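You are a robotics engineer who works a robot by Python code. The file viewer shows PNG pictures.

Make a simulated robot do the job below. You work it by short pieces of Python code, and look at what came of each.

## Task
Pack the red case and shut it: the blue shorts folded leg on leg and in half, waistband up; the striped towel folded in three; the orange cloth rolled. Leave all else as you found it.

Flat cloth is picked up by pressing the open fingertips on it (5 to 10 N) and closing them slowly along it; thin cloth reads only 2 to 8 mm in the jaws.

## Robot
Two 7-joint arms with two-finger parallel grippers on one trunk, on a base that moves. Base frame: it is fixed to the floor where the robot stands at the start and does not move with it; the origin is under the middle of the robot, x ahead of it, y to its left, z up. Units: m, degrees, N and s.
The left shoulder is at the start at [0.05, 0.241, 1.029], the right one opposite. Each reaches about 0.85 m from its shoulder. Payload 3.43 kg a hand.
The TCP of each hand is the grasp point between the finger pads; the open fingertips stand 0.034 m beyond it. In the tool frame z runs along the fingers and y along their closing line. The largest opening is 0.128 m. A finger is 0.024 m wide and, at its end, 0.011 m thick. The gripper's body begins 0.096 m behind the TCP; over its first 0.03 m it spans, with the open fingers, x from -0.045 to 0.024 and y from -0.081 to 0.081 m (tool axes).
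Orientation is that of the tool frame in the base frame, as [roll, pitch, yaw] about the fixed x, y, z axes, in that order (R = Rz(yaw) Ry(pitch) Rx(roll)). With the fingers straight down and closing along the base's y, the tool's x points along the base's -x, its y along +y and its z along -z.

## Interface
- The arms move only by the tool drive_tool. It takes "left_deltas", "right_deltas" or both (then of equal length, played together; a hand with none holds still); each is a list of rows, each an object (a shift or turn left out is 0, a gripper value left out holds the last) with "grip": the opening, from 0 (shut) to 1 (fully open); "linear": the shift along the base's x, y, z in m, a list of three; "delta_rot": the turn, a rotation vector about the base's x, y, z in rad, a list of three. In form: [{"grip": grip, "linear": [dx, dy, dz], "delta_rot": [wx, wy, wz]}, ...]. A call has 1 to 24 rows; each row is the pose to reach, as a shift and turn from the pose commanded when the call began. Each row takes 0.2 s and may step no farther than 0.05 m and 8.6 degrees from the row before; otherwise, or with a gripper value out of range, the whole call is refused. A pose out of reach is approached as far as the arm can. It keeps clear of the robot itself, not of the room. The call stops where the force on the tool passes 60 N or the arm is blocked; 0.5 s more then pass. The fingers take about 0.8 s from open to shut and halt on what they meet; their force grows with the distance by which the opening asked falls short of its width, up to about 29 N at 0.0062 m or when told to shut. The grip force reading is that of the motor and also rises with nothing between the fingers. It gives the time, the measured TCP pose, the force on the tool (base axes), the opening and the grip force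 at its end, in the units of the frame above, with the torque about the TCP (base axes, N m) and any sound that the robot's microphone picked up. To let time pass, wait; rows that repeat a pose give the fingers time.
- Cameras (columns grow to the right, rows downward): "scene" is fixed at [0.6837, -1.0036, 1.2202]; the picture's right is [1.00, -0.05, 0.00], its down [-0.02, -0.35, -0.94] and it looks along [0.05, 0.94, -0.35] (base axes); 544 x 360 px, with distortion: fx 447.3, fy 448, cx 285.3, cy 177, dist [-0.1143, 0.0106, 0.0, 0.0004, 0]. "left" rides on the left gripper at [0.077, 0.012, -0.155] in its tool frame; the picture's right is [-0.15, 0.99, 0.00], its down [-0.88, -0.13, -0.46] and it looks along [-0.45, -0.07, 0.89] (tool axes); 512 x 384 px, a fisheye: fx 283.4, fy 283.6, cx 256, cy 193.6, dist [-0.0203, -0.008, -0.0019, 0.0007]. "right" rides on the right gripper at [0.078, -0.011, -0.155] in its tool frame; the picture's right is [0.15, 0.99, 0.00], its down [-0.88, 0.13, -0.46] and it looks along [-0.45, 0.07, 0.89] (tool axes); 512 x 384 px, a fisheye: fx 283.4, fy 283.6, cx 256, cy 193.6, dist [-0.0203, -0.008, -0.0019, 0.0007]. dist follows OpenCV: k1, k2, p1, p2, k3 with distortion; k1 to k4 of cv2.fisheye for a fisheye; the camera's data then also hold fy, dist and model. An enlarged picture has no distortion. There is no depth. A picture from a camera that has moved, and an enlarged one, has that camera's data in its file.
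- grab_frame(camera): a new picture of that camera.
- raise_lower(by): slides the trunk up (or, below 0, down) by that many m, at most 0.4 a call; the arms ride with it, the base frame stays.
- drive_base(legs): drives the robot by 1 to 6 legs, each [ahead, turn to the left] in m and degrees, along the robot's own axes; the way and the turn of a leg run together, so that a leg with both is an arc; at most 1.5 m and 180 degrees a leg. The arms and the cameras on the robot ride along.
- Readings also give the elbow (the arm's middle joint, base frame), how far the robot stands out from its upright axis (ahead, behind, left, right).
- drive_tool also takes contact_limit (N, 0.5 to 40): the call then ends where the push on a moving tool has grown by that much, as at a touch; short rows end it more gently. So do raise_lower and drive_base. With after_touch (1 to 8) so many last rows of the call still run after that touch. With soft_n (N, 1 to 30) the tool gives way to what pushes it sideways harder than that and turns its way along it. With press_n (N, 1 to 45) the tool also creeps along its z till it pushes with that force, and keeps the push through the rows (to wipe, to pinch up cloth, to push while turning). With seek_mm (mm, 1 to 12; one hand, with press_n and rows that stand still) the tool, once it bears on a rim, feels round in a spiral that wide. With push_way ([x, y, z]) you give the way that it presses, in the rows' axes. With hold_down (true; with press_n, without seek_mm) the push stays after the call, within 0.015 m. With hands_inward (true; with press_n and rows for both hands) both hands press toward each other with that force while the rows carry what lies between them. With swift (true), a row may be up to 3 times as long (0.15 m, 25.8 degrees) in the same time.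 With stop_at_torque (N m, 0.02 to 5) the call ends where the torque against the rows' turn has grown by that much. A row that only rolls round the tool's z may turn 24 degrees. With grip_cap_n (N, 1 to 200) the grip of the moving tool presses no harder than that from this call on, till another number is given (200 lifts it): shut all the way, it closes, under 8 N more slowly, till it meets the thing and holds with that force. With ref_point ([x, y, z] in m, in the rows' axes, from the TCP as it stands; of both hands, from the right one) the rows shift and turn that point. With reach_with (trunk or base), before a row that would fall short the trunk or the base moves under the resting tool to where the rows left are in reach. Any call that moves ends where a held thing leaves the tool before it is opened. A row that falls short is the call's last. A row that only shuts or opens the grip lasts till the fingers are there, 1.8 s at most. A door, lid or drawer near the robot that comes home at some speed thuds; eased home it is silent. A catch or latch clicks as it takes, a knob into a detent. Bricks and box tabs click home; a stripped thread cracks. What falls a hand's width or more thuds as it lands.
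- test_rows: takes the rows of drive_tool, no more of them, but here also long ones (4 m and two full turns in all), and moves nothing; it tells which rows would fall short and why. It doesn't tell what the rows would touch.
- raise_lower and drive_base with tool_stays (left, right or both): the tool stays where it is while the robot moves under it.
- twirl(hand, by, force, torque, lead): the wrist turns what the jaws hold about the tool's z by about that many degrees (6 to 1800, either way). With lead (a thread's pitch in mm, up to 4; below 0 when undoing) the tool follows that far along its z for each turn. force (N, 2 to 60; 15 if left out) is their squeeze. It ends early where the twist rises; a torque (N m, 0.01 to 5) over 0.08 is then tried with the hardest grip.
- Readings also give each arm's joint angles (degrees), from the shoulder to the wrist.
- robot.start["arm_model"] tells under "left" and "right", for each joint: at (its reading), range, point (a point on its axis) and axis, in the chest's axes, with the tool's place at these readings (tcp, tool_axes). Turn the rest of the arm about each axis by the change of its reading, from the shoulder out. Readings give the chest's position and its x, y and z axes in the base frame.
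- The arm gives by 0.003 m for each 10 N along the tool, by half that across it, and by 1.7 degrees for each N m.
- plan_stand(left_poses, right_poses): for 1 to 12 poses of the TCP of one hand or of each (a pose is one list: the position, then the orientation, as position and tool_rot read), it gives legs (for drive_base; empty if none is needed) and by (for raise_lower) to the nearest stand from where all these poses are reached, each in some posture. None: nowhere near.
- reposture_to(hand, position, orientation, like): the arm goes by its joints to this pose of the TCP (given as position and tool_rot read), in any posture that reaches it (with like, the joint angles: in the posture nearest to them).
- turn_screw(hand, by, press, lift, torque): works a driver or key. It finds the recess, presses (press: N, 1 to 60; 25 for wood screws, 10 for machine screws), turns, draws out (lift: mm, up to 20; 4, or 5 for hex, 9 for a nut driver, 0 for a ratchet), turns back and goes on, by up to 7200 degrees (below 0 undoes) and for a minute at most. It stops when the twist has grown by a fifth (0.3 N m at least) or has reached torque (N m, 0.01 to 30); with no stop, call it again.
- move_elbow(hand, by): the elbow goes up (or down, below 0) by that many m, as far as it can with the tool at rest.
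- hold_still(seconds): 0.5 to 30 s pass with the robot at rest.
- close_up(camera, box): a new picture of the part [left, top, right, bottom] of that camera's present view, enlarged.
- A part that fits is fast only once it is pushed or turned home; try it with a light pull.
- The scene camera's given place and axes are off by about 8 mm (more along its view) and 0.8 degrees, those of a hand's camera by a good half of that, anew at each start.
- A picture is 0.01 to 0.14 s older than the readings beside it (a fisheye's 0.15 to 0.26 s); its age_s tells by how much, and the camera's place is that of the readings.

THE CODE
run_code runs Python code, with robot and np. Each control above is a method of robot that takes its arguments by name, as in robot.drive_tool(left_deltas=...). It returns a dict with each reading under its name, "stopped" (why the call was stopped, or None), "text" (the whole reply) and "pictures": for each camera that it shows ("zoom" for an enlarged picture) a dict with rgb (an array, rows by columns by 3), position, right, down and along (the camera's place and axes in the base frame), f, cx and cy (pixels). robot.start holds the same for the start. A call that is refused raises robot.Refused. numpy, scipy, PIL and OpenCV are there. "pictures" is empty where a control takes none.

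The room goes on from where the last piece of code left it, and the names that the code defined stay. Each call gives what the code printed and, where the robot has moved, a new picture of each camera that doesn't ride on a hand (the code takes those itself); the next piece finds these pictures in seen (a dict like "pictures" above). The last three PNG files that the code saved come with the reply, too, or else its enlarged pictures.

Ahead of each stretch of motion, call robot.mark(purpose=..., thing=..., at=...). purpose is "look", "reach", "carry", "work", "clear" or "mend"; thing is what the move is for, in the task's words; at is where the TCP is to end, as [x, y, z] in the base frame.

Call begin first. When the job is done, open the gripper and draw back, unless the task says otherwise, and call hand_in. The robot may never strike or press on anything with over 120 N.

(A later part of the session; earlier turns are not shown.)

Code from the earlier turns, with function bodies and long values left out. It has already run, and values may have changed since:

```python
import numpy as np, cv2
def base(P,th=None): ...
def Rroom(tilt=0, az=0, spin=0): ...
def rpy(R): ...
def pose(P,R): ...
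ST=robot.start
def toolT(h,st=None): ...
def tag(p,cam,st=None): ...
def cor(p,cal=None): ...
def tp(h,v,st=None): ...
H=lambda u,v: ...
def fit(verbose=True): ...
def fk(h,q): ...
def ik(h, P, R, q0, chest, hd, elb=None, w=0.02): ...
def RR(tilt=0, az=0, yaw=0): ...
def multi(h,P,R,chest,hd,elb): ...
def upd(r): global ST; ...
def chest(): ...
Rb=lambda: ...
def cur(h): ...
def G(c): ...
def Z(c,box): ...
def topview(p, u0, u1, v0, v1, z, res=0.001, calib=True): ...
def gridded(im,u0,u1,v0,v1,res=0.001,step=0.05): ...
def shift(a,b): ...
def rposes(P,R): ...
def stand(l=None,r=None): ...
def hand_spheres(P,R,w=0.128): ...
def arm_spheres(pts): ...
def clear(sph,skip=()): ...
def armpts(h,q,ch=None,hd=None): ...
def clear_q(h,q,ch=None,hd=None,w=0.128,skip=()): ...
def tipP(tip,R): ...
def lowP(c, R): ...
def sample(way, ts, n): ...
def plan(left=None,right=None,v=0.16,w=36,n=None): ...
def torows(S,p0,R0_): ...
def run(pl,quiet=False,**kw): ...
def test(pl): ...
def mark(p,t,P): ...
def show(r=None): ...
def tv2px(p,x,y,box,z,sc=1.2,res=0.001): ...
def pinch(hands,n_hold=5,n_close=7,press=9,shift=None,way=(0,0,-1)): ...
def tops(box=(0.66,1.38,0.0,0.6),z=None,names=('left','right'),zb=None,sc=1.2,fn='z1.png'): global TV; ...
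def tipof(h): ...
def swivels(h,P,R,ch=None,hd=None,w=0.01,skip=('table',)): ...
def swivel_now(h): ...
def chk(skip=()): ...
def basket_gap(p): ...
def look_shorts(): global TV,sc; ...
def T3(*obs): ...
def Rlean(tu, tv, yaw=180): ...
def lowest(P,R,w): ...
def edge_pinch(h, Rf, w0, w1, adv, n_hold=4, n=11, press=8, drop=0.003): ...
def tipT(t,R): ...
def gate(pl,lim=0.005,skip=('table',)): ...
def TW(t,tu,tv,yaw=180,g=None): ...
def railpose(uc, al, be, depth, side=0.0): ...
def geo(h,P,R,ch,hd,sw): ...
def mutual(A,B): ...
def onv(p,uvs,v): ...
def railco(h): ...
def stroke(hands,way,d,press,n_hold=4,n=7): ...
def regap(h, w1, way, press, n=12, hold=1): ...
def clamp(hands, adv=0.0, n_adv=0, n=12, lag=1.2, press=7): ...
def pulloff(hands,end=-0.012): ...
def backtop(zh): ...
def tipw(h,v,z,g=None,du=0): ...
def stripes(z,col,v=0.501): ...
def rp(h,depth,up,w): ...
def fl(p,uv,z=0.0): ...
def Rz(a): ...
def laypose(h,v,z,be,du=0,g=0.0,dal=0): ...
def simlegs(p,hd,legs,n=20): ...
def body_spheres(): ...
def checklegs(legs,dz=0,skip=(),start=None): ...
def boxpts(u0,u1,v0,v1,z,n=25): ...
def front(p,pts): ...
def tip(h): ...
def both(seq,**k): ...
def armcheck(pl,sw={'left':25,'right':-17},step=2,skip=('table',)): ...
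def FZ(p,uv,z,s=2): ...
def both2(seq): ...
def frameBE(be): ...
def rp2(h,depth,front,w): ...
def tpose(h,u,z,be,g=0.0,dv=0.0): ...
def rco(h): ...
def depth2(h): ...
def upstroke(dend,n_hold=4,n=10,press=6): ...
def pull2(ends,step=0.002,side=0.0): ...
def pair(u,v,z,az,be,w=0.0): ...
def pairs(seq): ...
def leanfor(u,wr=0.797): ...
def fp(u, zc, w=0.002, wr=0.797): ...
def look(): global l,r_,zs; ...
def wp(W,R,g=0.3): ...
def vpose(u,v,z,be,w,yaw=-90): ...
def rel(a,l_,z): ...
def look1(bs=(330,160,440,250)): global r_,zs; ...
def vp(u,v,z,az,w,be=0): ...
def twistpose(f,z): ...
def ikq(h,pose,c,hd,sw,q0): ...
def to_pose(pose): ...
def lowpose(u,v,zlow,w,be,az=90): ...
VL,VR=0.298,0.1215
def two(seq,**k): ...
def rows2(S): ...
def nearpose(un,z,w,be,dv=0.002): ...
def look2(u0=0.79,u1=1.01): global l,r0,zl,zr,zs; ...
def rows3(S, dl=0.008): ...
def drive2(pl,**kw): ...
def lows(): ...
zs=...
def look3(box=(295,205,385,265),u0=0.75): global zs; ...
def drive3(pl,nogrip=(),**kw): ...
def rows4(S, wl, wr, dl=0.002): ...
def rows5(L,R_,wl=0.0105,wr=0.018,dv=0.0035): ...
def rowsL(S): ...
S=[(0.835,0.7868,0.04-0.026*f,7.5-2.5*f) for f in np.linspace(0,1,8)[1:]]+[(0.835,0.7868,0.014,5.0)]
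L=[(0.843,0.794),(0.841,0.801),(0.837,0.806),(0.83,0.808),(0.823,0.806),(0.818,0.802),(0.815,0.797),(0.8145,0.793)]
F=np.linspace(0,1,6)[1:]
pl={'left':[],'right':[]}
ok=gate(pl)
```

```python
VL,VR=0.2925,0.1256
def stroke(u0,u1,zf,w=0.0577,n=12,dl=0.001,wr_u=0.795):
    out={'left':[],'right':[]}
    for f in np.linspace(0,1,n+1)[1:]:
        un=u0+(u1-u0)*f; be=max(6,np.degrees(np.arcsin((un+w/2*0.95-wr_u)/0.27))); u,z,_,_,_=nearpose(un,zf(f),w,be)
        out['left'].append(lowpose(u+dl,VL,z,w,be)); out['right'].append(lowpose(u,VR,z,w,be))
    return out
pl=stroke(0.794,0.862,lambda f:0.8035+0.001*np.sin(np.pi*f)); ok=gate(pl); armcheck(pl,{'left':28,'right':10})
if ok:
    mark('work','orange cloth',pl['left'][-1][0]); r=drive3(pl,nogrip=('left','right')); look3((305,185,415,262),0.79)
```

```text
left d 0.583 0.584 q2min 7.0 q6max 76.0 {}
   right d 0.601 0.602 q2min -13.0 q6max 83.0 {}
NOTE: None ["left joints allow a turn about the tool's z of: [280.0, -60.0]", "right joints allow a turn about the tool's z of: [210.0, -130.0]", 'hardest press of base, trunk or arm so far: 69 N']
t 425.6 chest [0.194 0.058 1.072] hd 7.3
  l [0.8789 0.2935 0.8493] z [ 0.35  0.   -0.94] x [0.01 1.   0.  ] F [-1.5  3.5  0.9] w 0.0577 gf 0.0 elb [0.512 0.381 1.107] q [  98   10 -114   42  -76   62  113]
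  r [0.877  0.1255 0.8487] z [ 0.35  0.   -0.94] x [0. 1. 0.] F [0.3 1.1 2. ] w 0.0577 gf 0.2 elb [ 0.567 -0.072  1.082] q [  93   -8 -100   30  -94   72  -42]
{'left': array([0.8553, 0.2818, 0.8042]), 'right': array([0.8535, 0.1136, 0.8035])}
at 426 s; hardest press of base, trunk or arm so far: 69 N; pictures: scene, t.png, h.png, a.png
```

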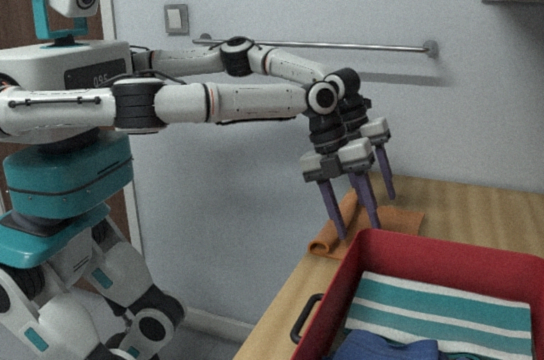

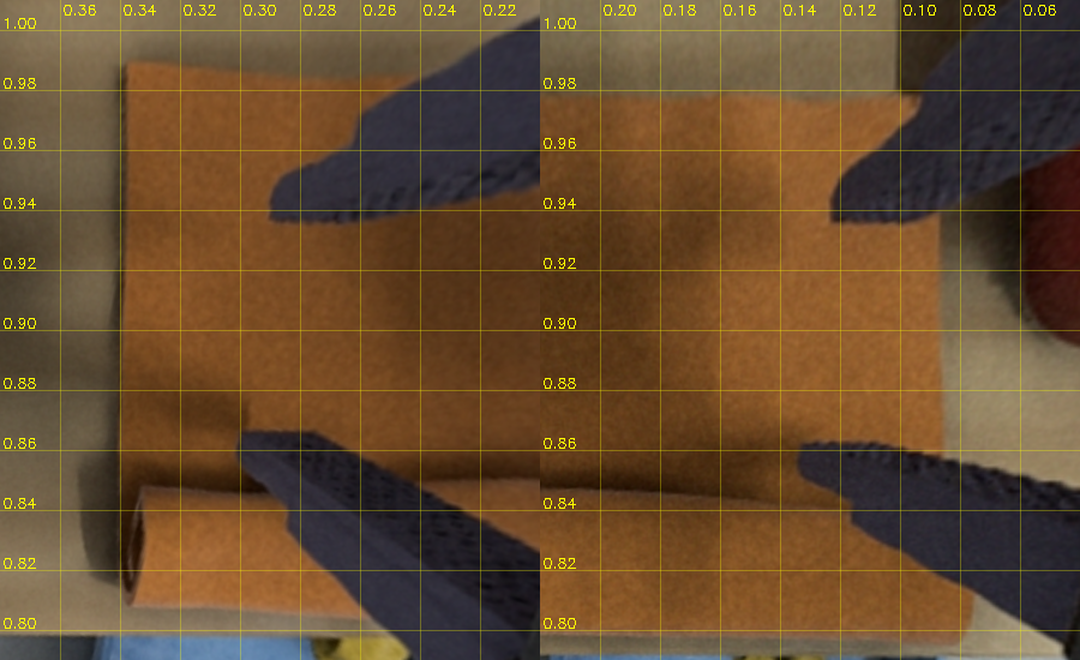

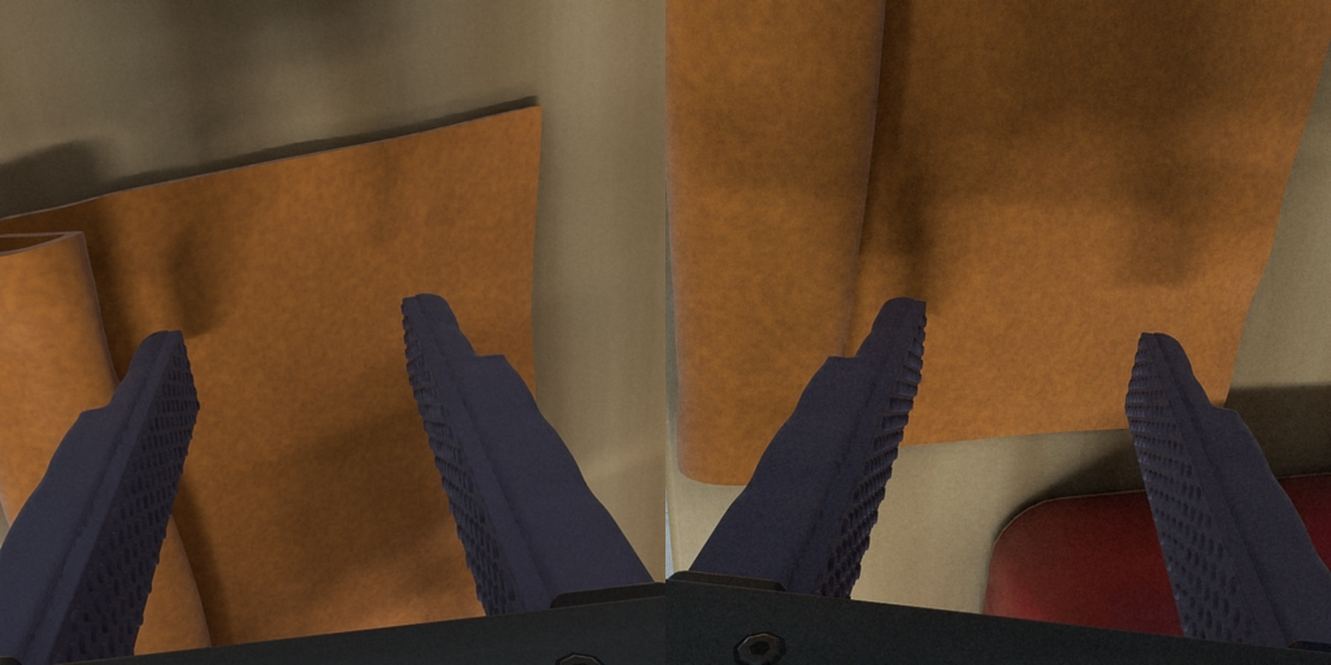

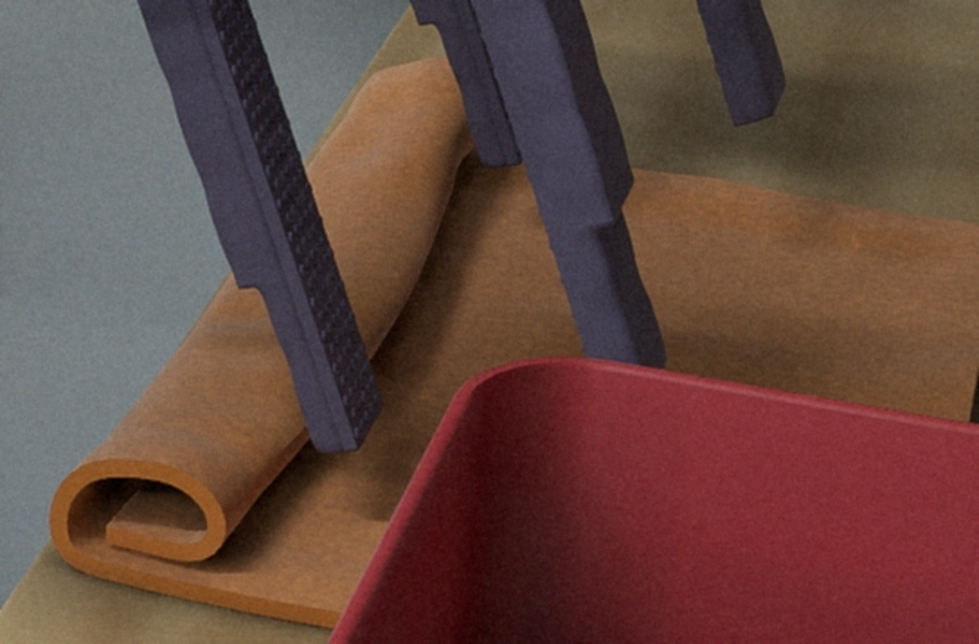

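```python
def kpose(uk,v,zk,be,w=0.128):
    b=np.radians(be); n=np.array([np.cos(b),np.sin(b)]); c_=np.array([uk,zk])+(w/2+0.011)*n
    return vp(c_[0],v,c_[1],90,w,be)
c,hd=chest()
for cz in(1.072,0.96):
  cc=np.array([c[0],c[1],cz])
  for h,v,sws in(('left',VL,(-30,-60)),('right',VR,(5,))):
    for sw in sws:
      q=np.array(ST[h+'_joint angles'],float)
      for (u,z,be,w) in((0.853,0.82,21,0.06),(0.84,0.82,50,0.1),(0.828,0.815,78,0.128),(0.92,0.797,78,0.128),(1.0,0.79,78,0.128),(1.045,0.79,78,0.128)):
        P=kpose(u,v,z,be,w); (q,e1,e2,pts),d=ikq(h,P,cc,hd,sw,q)
        print(cz,h,sw,u,be,q.round(),round(e1,4),round(d,3),pts[3].round(2),clear_q(h,q,cc,hd,w,skip=('table',))[:2])
print({k:v for k,v in ST.items() if 'stand' in k or 'trunk' in k})
```

```text
1.072 left -30 0.853 21 [  81.   10.  -60.   43. -125.   82.  110.] 0.0 0.582 [0.51 0.38 1.03] [(0.102, 'rail', 'upper'), (0.132, 'brk1', 'upper')]
1.072 left -30 0.84 50 [  63.   29.  -56.   90. -148.   70.  133.] 0.0 0.461 [0.45 0.47 0.96] [(0.065, 'wall', 'upper'), (0.104, 'brk1', 'upper')]
1.072 left -30 0.828 78 [  17.  -23.   12.  108. -164.   47.   52.] 0.0066 0.388 [0.33 0.2  0.8 ] [(0.166, 'brk1', 'upper'), (0.166, 'rail', 'upper')]
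1.072 left -30 0.92 78 [  32.  -23.   19.   82. -164.   36.   46.] 0.0051 0.481 [0.4  0.21 0.84] [(0.166, 'brk1', 'upper'), (0.166, 'rail', 'upper')]
1.072 left -30 1.0 78 [  51.  -23.   34.   53. -164.   23.   34.] 0.0035 0.56 [0.46 0.22 0.9 ] [(0.166, 'brk1', 'upper'), (0.166, 'rail', 'upper')]
1.072 left -30 1.045 78 [  75.  -20.   89.   25. -164.   12.  -17.] 0.0009 0.603 [0.51 0.25 0.99] [(0.166, 'brk1', 'upper'), (0.166, 'rail', 'upper')]
1.072 left -60 0.853 21 [  73.    2.  -31.   43. -152.   90.  102.] 0.0 0.582 [0.51 0.35 1.  ] [(0.144, 'rail', 'cam'), (0.15, 'brk1', 'upper')]
1.072 left -60 0.84 50 [  48.   14.  -29.   90. -164.   79.  113.] 0.0 0.461 [0.44 0.4  0.88] [(0.138, 'wall', 'upper'), (0.15, 'brk1', 'upper')]
1.072 left -60 0.828 78 [  17.  -23.   12.  108. -164.   47.   52.] 0.0066 0.388 [0.33 0.2  0.8 ] [(0.166, 'brk1', 'upper'), (0.166, 'rail', 'upper')]
1.072 left -60 0.92 78 [  32.  -23.   19.   82. -164.   36.   46.] 0.0051 0.481 [0.4  0.21 0.84] [(0.166, 'brk1', 'upper'), (0.166, 'rail', 'upper')]
1.072 left -60 1.0 78 [  51.  -23.   34.   53. -164.   23.   34.] 0.0035 0.56 [0.46 0.22 0.9 ] [(0.166, 'brk1', 'upper'), (0.166, 'rail', 'upper')]
1.072 left -60 1.045 78 [  74.  -20.   84.   25. -164.   12.  -12.] 0.0009 0.603 [0.51 0.25 0.99] [(0.166, 'brk1', 'upper'), (0.166, 'rail', 'upper')]
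1.072 right 5 0.853 21 [  93.   -9.  -94.   28. -100.   75.  -44.] 0.0 0.601 [ 0.57 -0.07  1.08] [(0.055, 'cleft', 'finger'), (0.061, 'cfront', 'finger')]
1.072 right 5 0.84 50 [  90.    8.  -96.   78. -139.   76.   -4.] 0.0 0.5 [ 0.58 -0.16  1.07] [(0.068, 'cleft', 'finger'), (0.075, 'cfront', 'finger')]
1.072 right 5 0.828 78 [  94.    4. -119.   94. -164.   89.   29.] 0.0 0.447 [ 0.58 -0.14  1.09] [(0.094, 'cleft', 'finger'), (0.097, 'cfront', 'finger')]
1.072 right 5 0.92 78 [  92.    1. -122.   71. -164.   70.   27.] 0.0 0.519 [ 0.58 -0.12  1.07] [(0.056, 'cleft', 'finger'), (0.062, 'cfront', 'finger')]
1.072 right 5 1.0 78 [  84.   -6. -120.   42. -164.   51.   20.] 0.0 0.584 [ 0.57 -0.08  1.03] [(0.032, 'cleft', 'body'), (0.037, 'cfront', 'body')]
1.072 right 5 1.045 78 [  77.  -18. -126.    7. -153.   31.   11.] 0.0079 0.622 [ 0.54 -0.03  1.  ] [(0.019, 'cleft', 'body'), (0.025, 'cfront', 'body')]
0.96 left -30 0.853 21 [  94.    6.  -59.   34. -121.   90.  106.] 0.0 0.595 [0.52 0.36 0.99] [(0.144, 'rail', 'cam'), (0.172, 'brk2', 'cam')]
0.96 left -30 0.84 50 [  76.   28.  -54.   88. -138.   80.  130.] 0.0 0.467 [0.47 0.47 0.9 ] [(0.068, 'wall', 'upper'), (0.147, 'rail', 'fore')]
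0.96 left -30 0.828 78 [  90.   46.  -90.  113. -164.   60.  172.] 0.0027 0.367 [0.41 0.54 0.96] [(-0.005, 'wall', 'upper'), (0.109, 'brk1', 'upper')]
0.96 left -30 0.92 78 [  90.   35.  -94.   89. -164.   47.  172.] 0.0023 0.46 [0.45 0.5  0.96] [(0.038, 'wall', 'upper'), (0.113, 'rail', 'upper')]
0.96 left -30 1.0 78 [  89.   22.  -96.   63. -164.   33.  172.] 0.0006 0.54 [0.49 0.44 0.95] [(0.097, 'wall', 'upper'), (0.129, 'rail', 'upper')]
0.96 left -30 1.045 78 [  78.   10.  -67.   41. -164.   26.  142.] 0.0 0.585 [0.51 0.38 0.9 ] [(0.158, 'wall', 'upper'), (0.192, 'cleft', 'body')]
0.96 left -60 0.853 21 [  88.   -0.  -30.   34. -150.   96.  100.] 0.0 0.595 [0.52 0.33 0.97] [(0.144, 'rail', 'cam'), (0.172, 'brk2', 'cam')]
0.96 left -60 0.84 50 [  62.   12.  -27.   88. -159.   91.  112.] 0.0 0.467 [0.48 0.4  0.83] [(0.141, 'wall', 'upper'), (0.161, 'rail', 'cam')]
0.96 left -60 0.828 78 [  90.   46.  -90.  113. -164.   60.  172.] 0.0027 0.367 [0.41 0.54 0.96] [(-0.005, 'wall', 'upper'), (0.109, 'brk1', 'upper')]
0.96 left -60 0.92 78 [  90.   35.  -94.   89. -164.   47.  172.] 0.0023 0.46 [0.45 0.5  0.96] [(0.038, 'wall', 'upper'), (0.113, 'rail', 'upper')]
0.96 left -60 1.0 78 [  88.   22.  -93.   63. -164.   34.  169.] 0.0007 0.54 [0.49 0.44 0.95] [(0.097, 'wall', 'upper'), (0.136, 'rail', 'upper')]
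0.96 left -60 1.045 78 [  78.   10.  -66.   41. -164.   26.  141.] 0.0001 0.585 [0.51 0.38 0.9 ] [(0.158, 'wall', 'upper'), (0.192, 'cleft', 'body')]
0.96 right 5 0.853 21 [ 104.  -19. -104.    8.  -81.   83.  -57.] 0.0012 0.614 [ 0.54 -0.02  1.02] [(0.054, 'cleft', 'finger'), (0.061, 'cfront', 'finger')]
0.96 right 5 0.84 50 [ 100.    8.  -90.   76. -129.   82.  -12.] 0.0 0.505 [ 0.58 -0.16  1.02] [(0.068, 'cleft', 'finger'), (0.075, 'cfront', 'finger')]
0.96 right 5 0.828 78 [  95.   11.  -98.   98. -164.   93.    8.] 0.0 0.428 [ 0.58 -0.17  0.98] [(0.094, 'cleft', 'finger'), (0.097, 'cfront', 'finger')]
0.96 right 5 0.92 78 [  94.    8. -102.   78. -164.   75.    7.] 0.0 0.499 [ 0.58 -0.16  0.98] [(0.056, 'cleft', 'finger'), (0.062, 'cfront', 'finger')]
0.96 right 5 1.0 78 [  90.    0. -100.   52. -164.   58.    2.] 0.0 0.565 [ 0.58 -0.12  0.96] [(0.032, 'cleft', 'body'), (0.037, 'cfront', 'body')]
0.96 right 5 1.045 78 [  87.  -10.  -96.   25. -164.   43.   -6.] 0.0 0.604 [ 0.56 -0.06  0.94] [(0.025, 'cleft', 'body'), (0.031, 'cfront', 'body')]
{'trunk travel left (down, up)': [-0.242, 0.159], 'stands out': [0.76, 0.28, 0.35, 0.3], 'hardest press of base, trunk or arm so far': '69 N'}
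at 426 s; hardest press of base, trunk or arm so far: 69 N; pictures: none, as the robot has not moved
```

```python
def fposes(path,dl,w=0.0577,wr=lambda un:0.772):
    # path: (inner face u of near finger, lowest z); lean follows from a wrist that stays back
    out={'left':[],'right':[]}
    for i,(un,z) in enumerate(path):
        d=dl[i] if hasattr(dl,'__len__') else dl
        be=10
        for _ in range(6): be=np.degrees(np.arcsin(np.clip((un+w/2*np.cos(np.radians(be))-wr(un))/0.27,-1,0.93)))
        u=un+w/2*np.cos(np.radians(be))
        out['left'].append(lowpose(u+d,VL,z,w,be)); out['right'].append(lowpose(u,VR,z,w,be))
    return out
back=[(0.859,0.812),(0.848,0.819),(0.83,0.821),(0.81,0.819),(0.796,0.811),(0.791,0.798),(0.791,0.787),(0.793,0.782)]
up=[(0.798,0.7845),(0.803,0.789),(0.809,0.793),(0.817,0.7965),(0.826,0.7985),(0.835,0.799),(0.844,0.799),(0.852,0.799)]
wrf=lambda un: np.interp(un,[0.79,0.86],[0.765,0.785])
pl=fposes(back+up,[0.002,0.003,0.004,0.005,0.006,0.006,0.006,0.006]+list(np.linspace(0.006,0.003,8)),wr=wrf); ok=gate(pl); armcheck(pl,{'left':28,'right':10})
if ok:
    mark('work','orange cloth',pl['left'][-1][0]); r=drive3(pl,nogrip=('left','right')); look3((305,185,415,262),0.79)
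```

```text
left d 0.559 0.574 q2min 9.0 q6max 69.0 {'rail': (0.043, 'upper', 6)}
   right d 0.576 0.592 q2min -9.0 q6max 80.0 {}
NOTE: None ["left joints allow a turn about the tool's z of: [290.0, -60.0]", "right joints allow a turn about the tool's z of: [210.0, -130.0]", 'hardest press of base, trunk or arm so far: 69 N']
t 429.2 chest [0.194 0.058 1.072] hd 7.3
  l [0.8691 0.2918 0.8439] z [ 0.36  0.   -0.93] x [-0.  1.  0.] F [-2.5  3.1  1.4] w 0.0577 gf 0.1 elb [0.507 0.393 1.114] q [ 100   13 -116   48  -76   60  117]
  r [0.8673 0.1253 0.8444] z [ 0.35  0.   -0.94] x [-0.  1.  0.] F [0.6 1.8 2.6] w 0.0577 gf 0.1 elb [ 0.572 -0.088  1.084] q [  93   -5 -101   37  -95   72  -38]
{'left': array([0.8459, 0.2797, 0.7987]), 'right': array([0.844 , 0.1134, 0.7992])}
at 429 s; hardest press of base, trunk or arm so far: 69 N; pictures: scene, t.png, h.png, a.png
```

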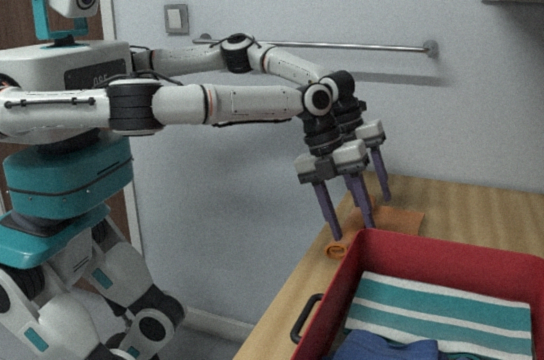

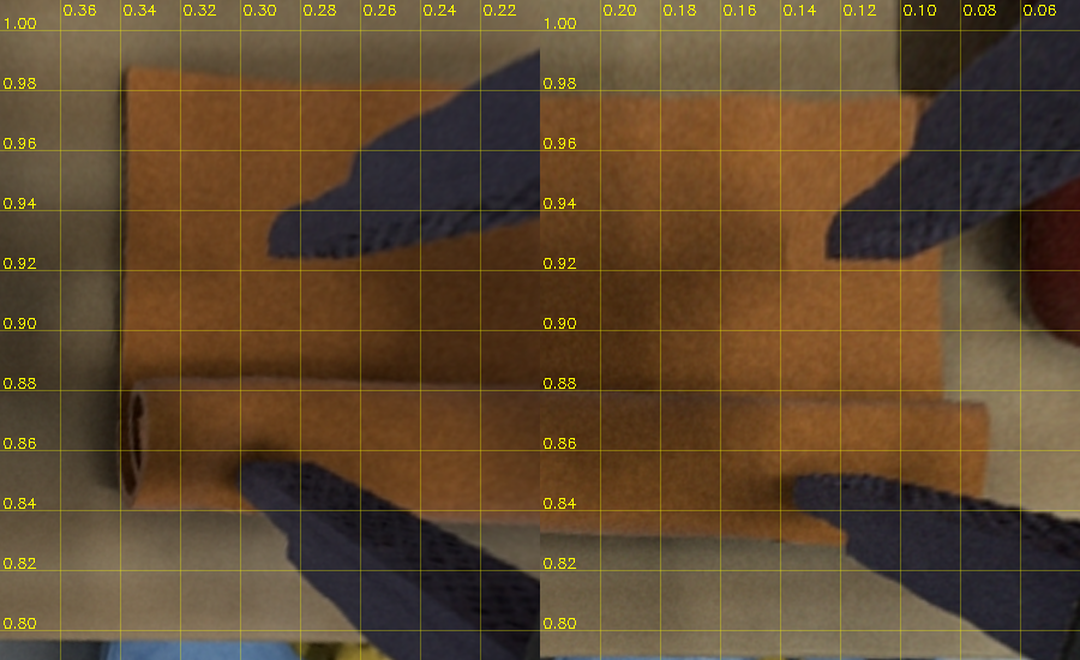

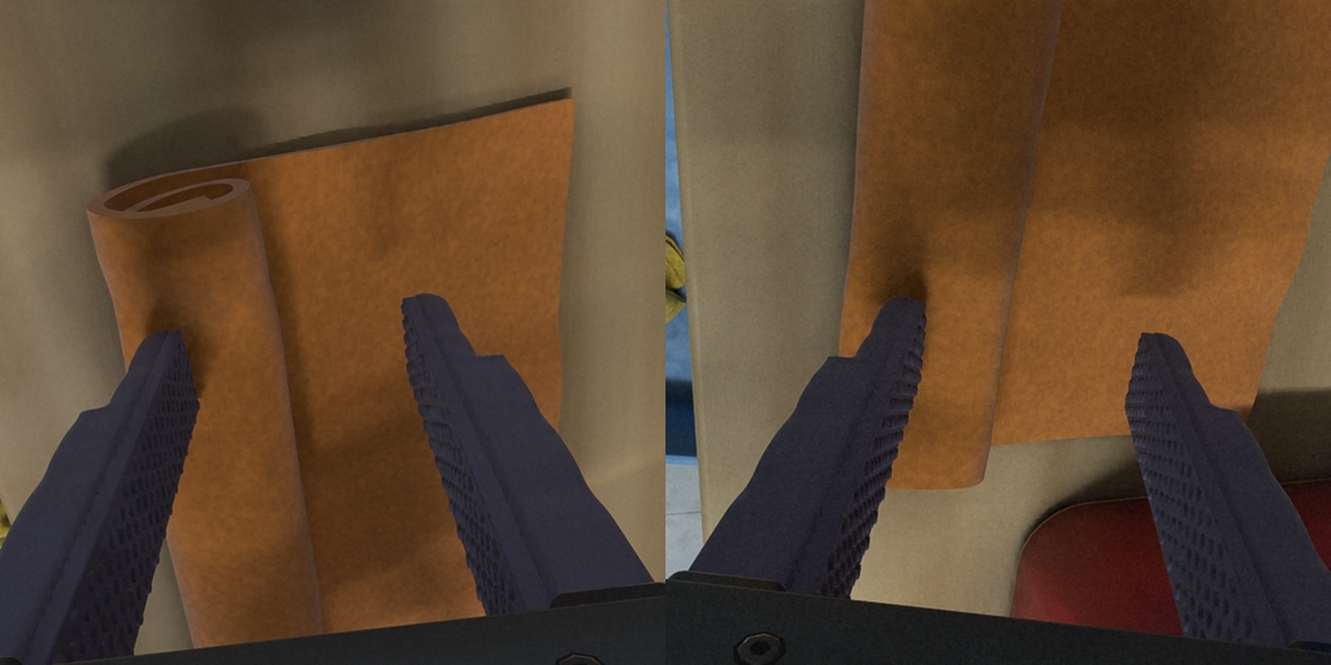

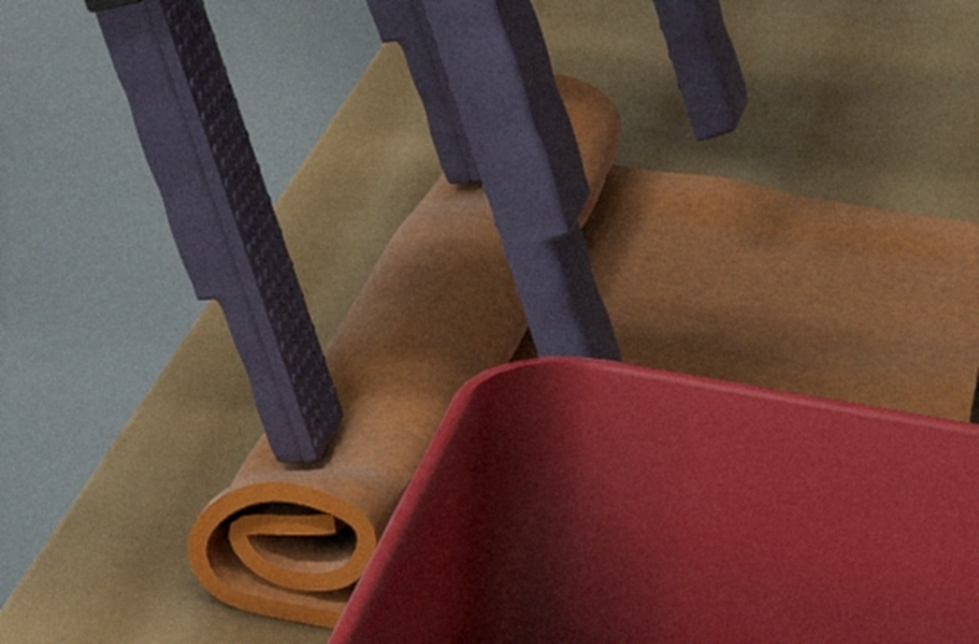

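```python
path=[(0.861,0.7995),(0.87,0.7995),(0.879,0.7995),(0.888,0.7995),(0.896,0.7995),(0.902,0.801),(0.905,0.808),(0.902,0.817),(0.892,0.823),(0.876,0.824),(0.86,0.822),(0.848,0.817)]
wrf=lambda un: np.interp(un,[0.79,0.86],[0.765,0.785])
pl=fposes(path,0.003,wr=lambda un:np.interp(un,[0.84,0.9],[0.775,0.785])); ok=gate(pl); armcheck(pl,{'left':28,'right':10})
if ok:
    mark('work','orange cloth',pl['left'][-1][0]); r=drive3(pl,nogrip=('left','right')); look3((320,185,430,262),0.80)
```

```text
left d 0.567 0.575 q2min 9.0 q6max 61.0 {'rail': (0.052, 'upper', 11)}
   right d 0.585 0.593 q2min -9.0 q6max 74.0 {}
NOTE: None ["left joints allow a turn about the tool's z of: [290.0, -50.0]", "right joints allow a turn about the tool's z of: [210.0, -130.0]", 'hardest press of base, trunk or arm so far: 69 N']
t 432.0 chest [0.194 0.058 1.072] hd 7.3
  l [0.8655 0.2926 0.8633] z [ 0.37 -0.   -0.93] x [ 0.  1. -0.] F [-1.5  2.6  0.7] w 0.0577 gf 0.0 elb [0.502 0.403 1.126] q [ 102   15 -116   52  -77   61  118]
  r [0.8618 0.1257 0.8621] z [ 0.37 -0.   -0.93] x [-0.  1. -0.] F [2.  0.8 2.3] w 0.0577 gf 0.1 elb [ 0.574 -0.097  1.096] q [  95   -3 -101   42  -96   74  -35]
{'left': array([0.8428, 0.3046, 0.8177]), 'right': array([0.8392, 0.1375, 0.8165])}
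at 432 s; hardest press of base, trunk or arm so far: 69 N; pictures: scene, t.png, h.png, a.png
```

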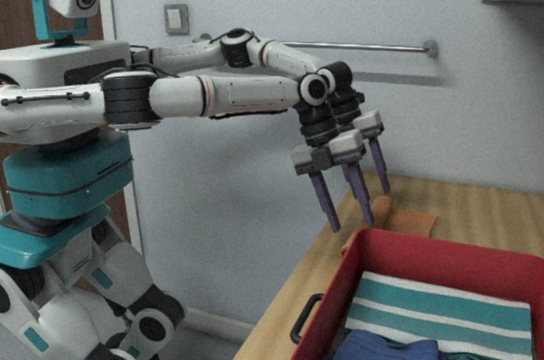

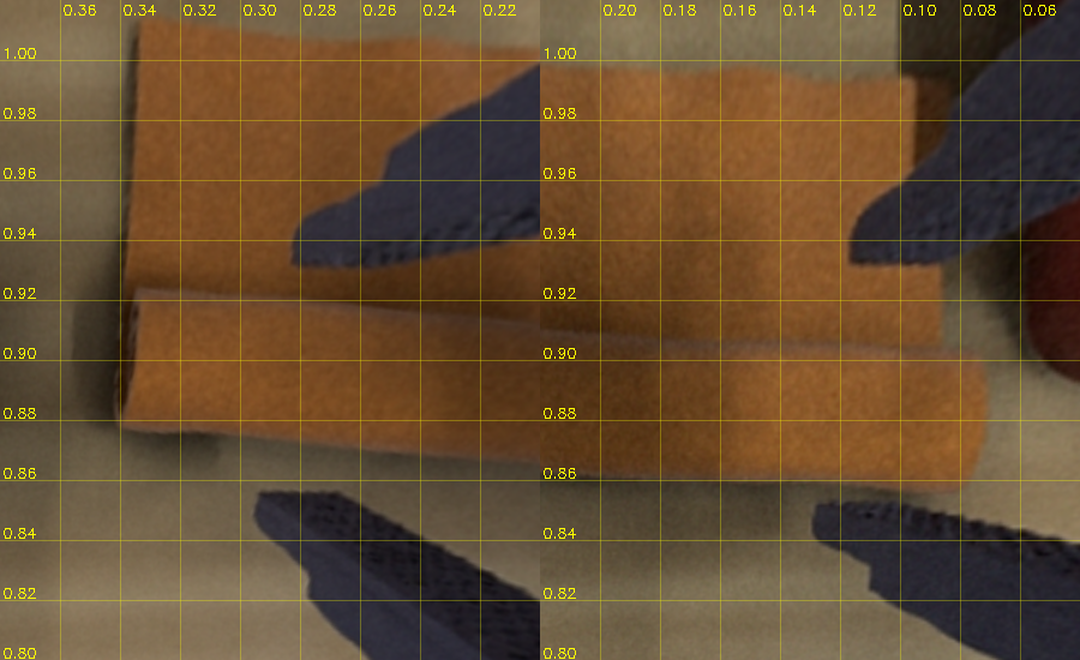

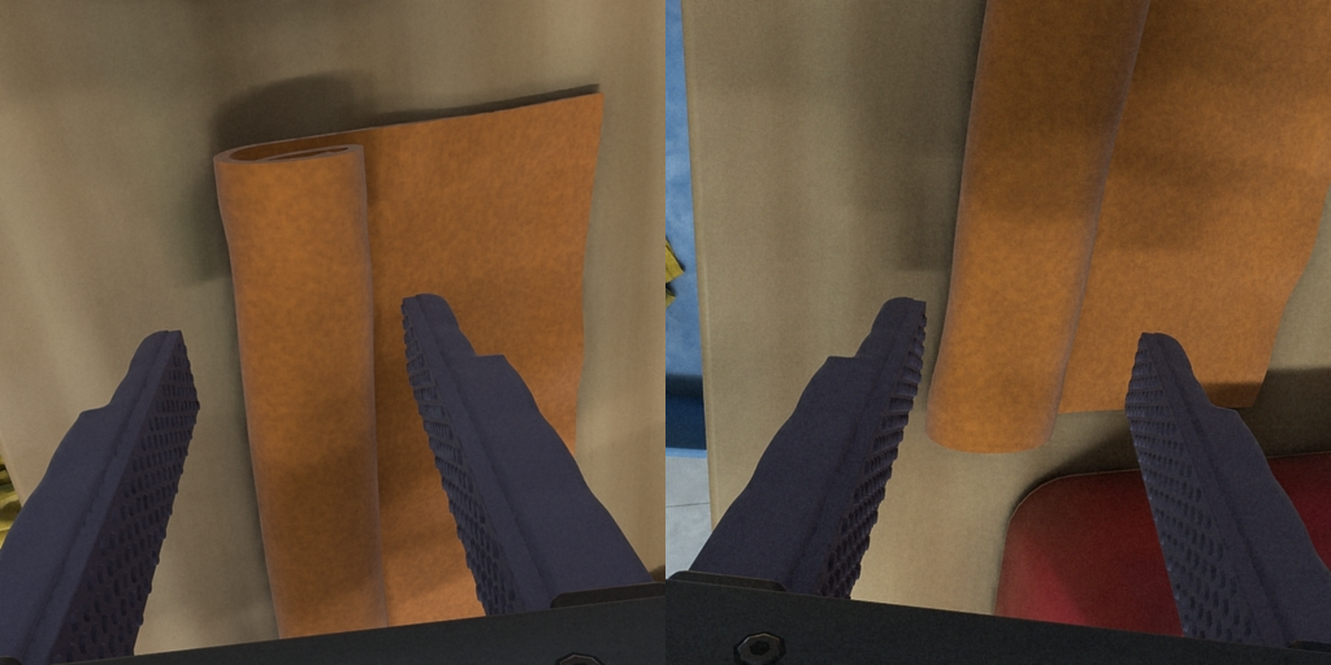

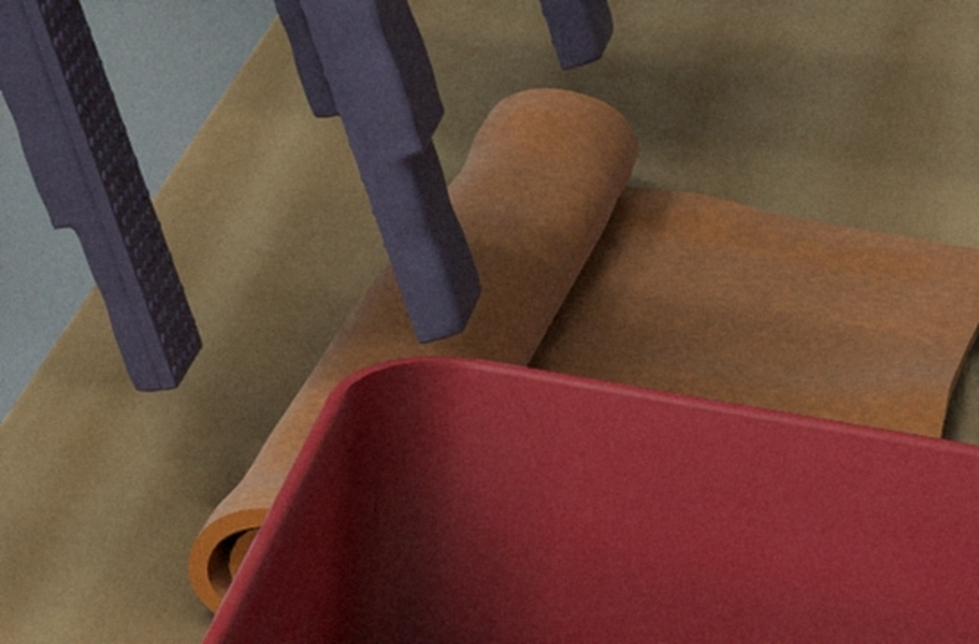

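```python
print(onv(zs,np.array([[250,508],[190,565]])/1.8,0.083).round(4))
u0=0.86
down=[(-0.011,0.806),(-0.009,0.793),(-0.007,0.785),(-0.004,0.7815)]
up=[(0.001,0.784),(0.006,0.7885),(0.012,0.7935),(0.02,0.798),(0.029,0.8015),(0.038,0.8035),(0.047,0.805),(0.056,0.8055),(0.064,0.806)]
path=[(u0+a,z) for a,z in down+up]
pl=fposes(path,[0.007,0.011,0.014]+[0.014]*(len(path)-3),wr=lambda un:np.interp(un,[0.85,0.92],[0.772,0.78])); ok=gate(pl); armcheck(pl,{'left':28,'right':10})
if ok:
    mark('work','orange cloth',pl['left'][-1][0]); r=drive3(pl,nogrip=('left','right')); look3((335,180,445,257),0.83)
```

```text
[[0.8706 0.083  0.8085]
 [0.8577 0.083  0.7911]]
   left d 0.566 0.582 q2min 7.0 q6max 59.0 {'rail': (0.051, 'upper', 0)}
   right d 0.581 0.589 q2min -8.0 q6max 72.0 {}
NOTE: None ["left joints allow a turn about the tool's z of: [290.0, -50.0]", "right joints allow a turn about the tool's z of: [200.0, -140.0]", 'hardest press of base, trunk or arm so far: 69 N']
t 435.0 chest [0.194 0.059 1.072] hd 7.3
  l [0.9401 0.2919 0.8559] z [ 0.62 -0.   -0.79] x [ 0.    1.   -0.01] F [-1.8  3.3  0.1] w 0.0577 gf 0.1 elb [0.512 0.38  1.097] q [  96   10 -117   42  -85   43  120]
  r [0.9265 0.1259 0.8563] z [ 0.62 -0.   -0.79] x [0. 1. 0.] F [1.6 2.1 3. ] w 0.0577 gf 0.1 elb [ 0.573 -0.087  1.08 ] q [  93   -5 -107   38 -108   59  -29]
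{'left': array([0.9312, 0.3037, 0.8057]), 'right': array([0.9176, 0.114 , 0.8062])}
at 435 s; hardest press of base, trunk or arm so far: 69 N; pictures: scene, t.png, h.png, a.png
```

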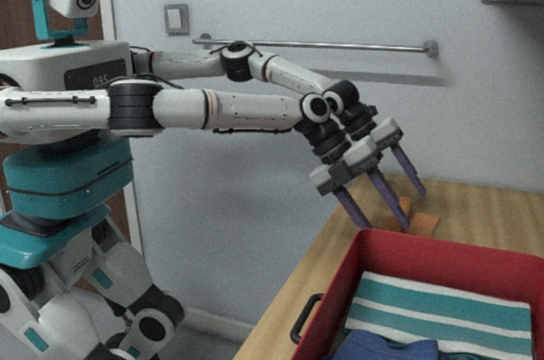

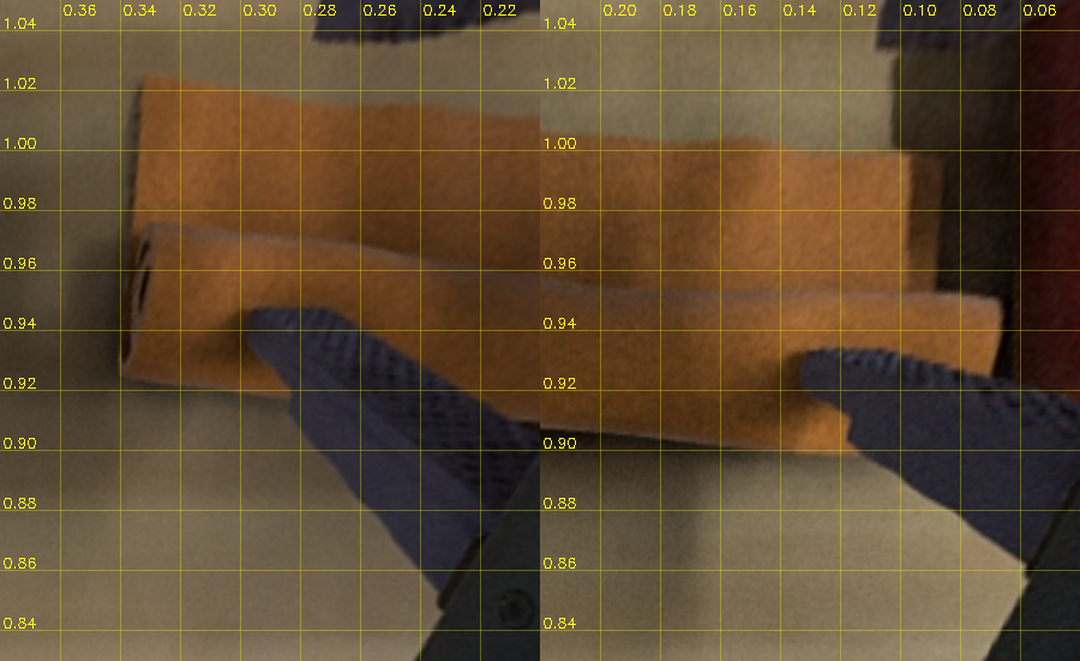

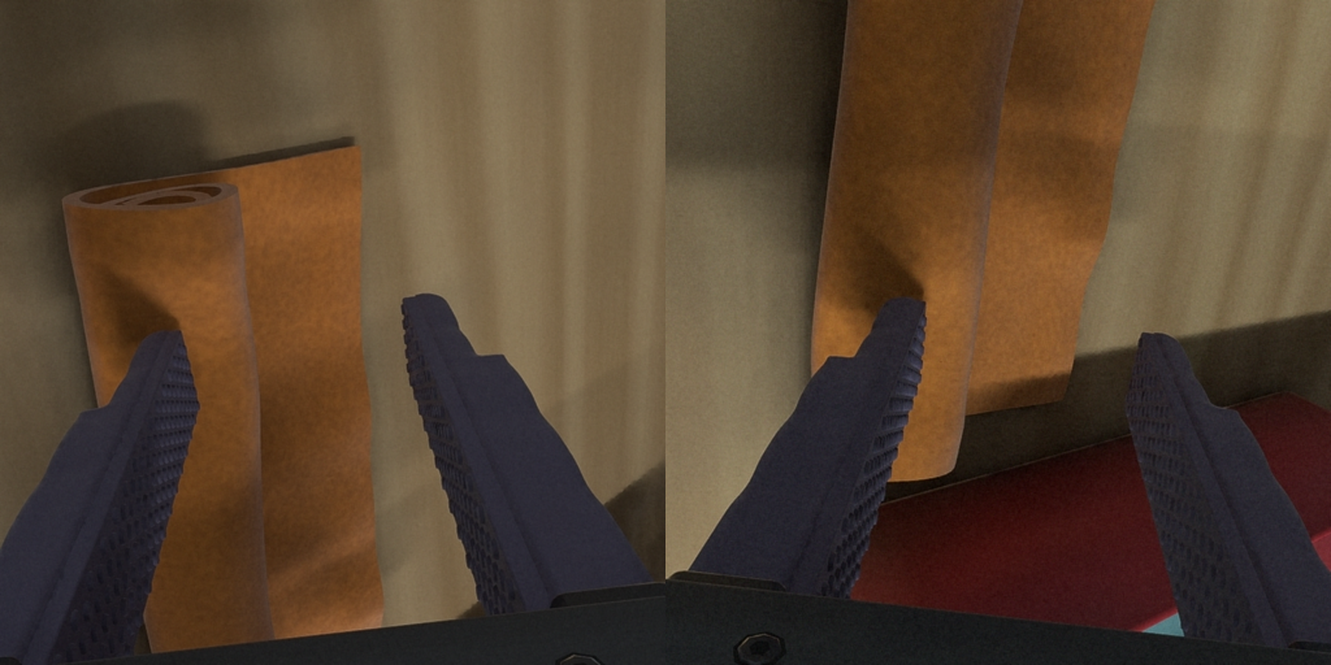

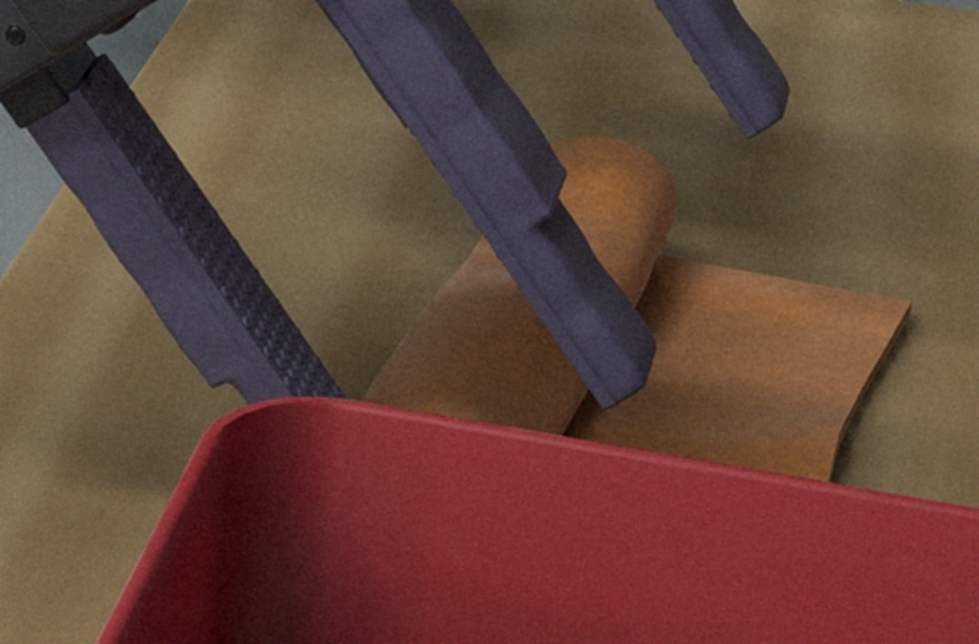

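```python
path=[(0.932,0.808),(0.94,0.809),(0.948,0.8095),(0.956,0.8095),(0.963,0.811),(0.965,0.818),(0.96,0.827),(0.948,0.832),(0.93,0.832),(0.914,0.828),(0.904,0.821)]
pl=fposes(path,0.014,wr=lambda un:np.interp(un,[0.90,0.96],[0.772,0.783])); ok=gate(pl); armcheck(pl,{'left':28,'right':10})
if ok:
    mark('work','orange cloth',pl['left'][-1][0]); r=drive3(pl,nogrip=('left','right')); look3((345,175,455,252),0.86)
```

```text
left d 0.574 0.586 q2min 6.0 q6max 47.0 {}
   right d 0.582 0.593 q2min -9.0 q6max 64.0 {}
NOTE: None ["left joints allow a turn about the tool's z of: [290.0, -50.0]", "right joints allow a turn about the tool's z of: [200.0, -140.0]", 'hardest press of base, trunk or arm so far: 69 N']
t 437.7 chest [0.194 0.058 1.07 ] hd 7.3
  l [0.9219 0.2933 0.8708] z [ 0.58  0.   -0.82] x [-0.  1.  0.] F [-0.7  3.5 -0.1] w 0.0577 gf 0.0 elb [0.507 0.391 1.118] q [ 101   12 -119   48  -82   47  122]
  r [0.9076 0.1254 0.8706] z [ 0.57 -0.   -0.82] x [0. 1. 0.] F [2.  0.7 2.5] w 0.0577 gf 0.1 elb [ 0.575 -0.098  1.094] q [  95   -3 -105   43 -105   64  -29]
{'left': array([0.9105, 0.2815, 0.8212]), 'right': array([0.8959, 0.1135, 0.8211])}
at 438 s; hardest press of base, trunk or arm so far: 69 N; pictures: scene, t.png, h.png, a.png
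```

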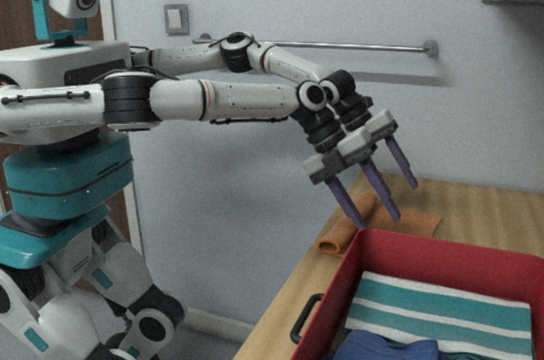

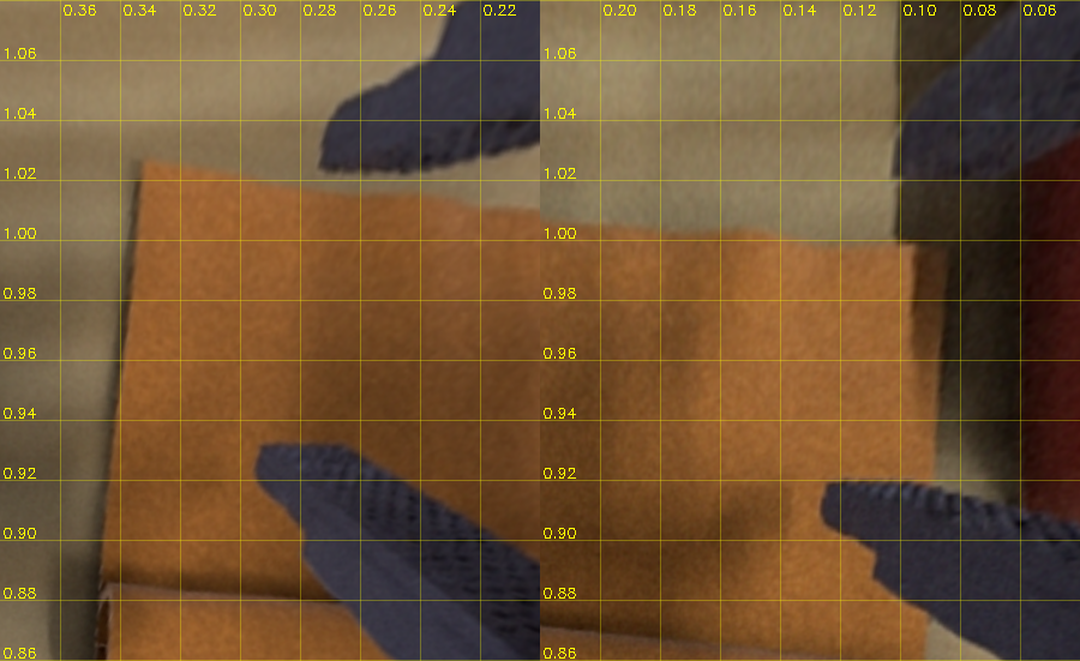

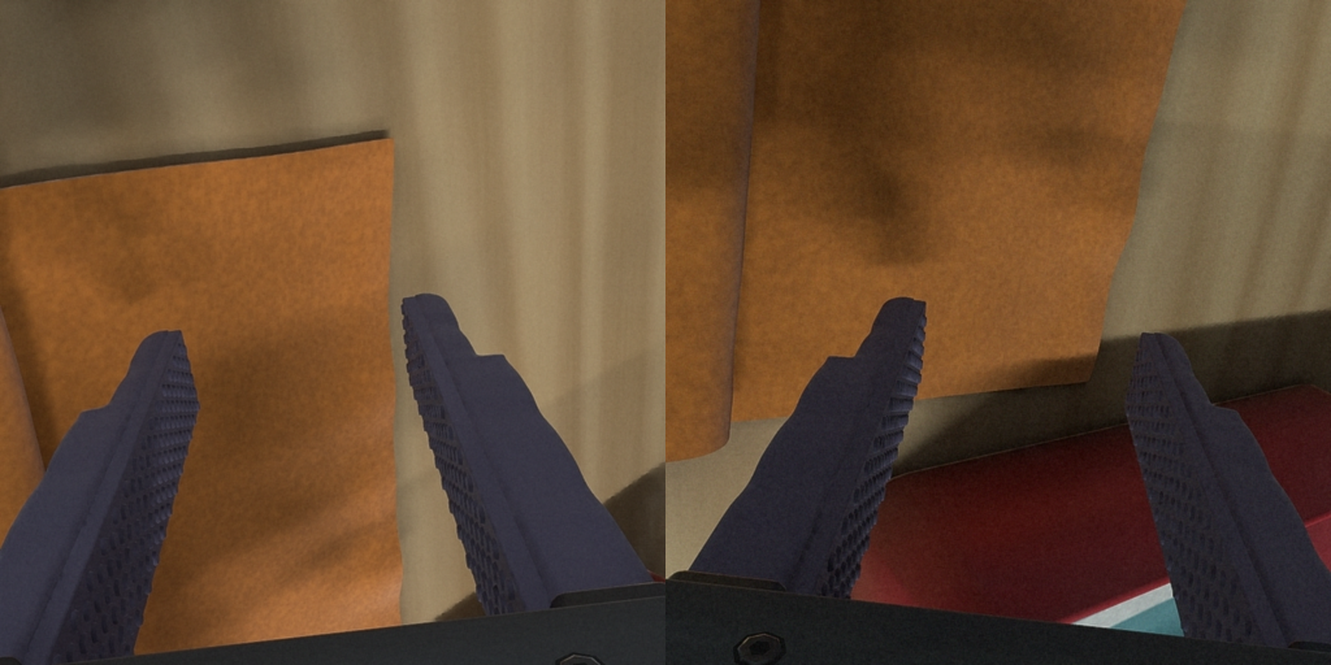

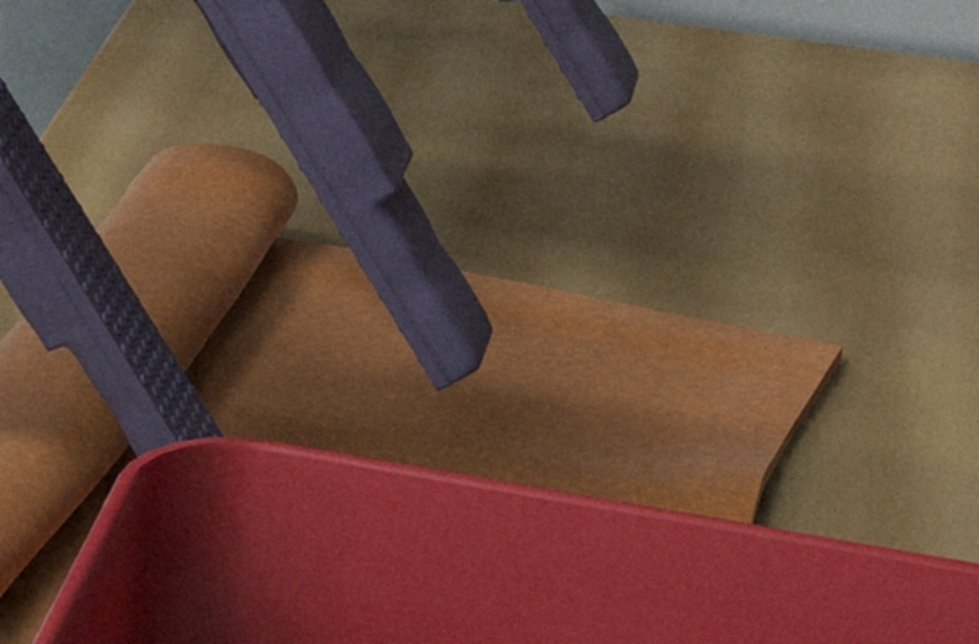

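```python
look3((300,185,410,265),0.78)
```

```text
at 438 s; hardest press of base, trunk or arm so far: 69 N; pictures: t.png, h.png, a.png
```

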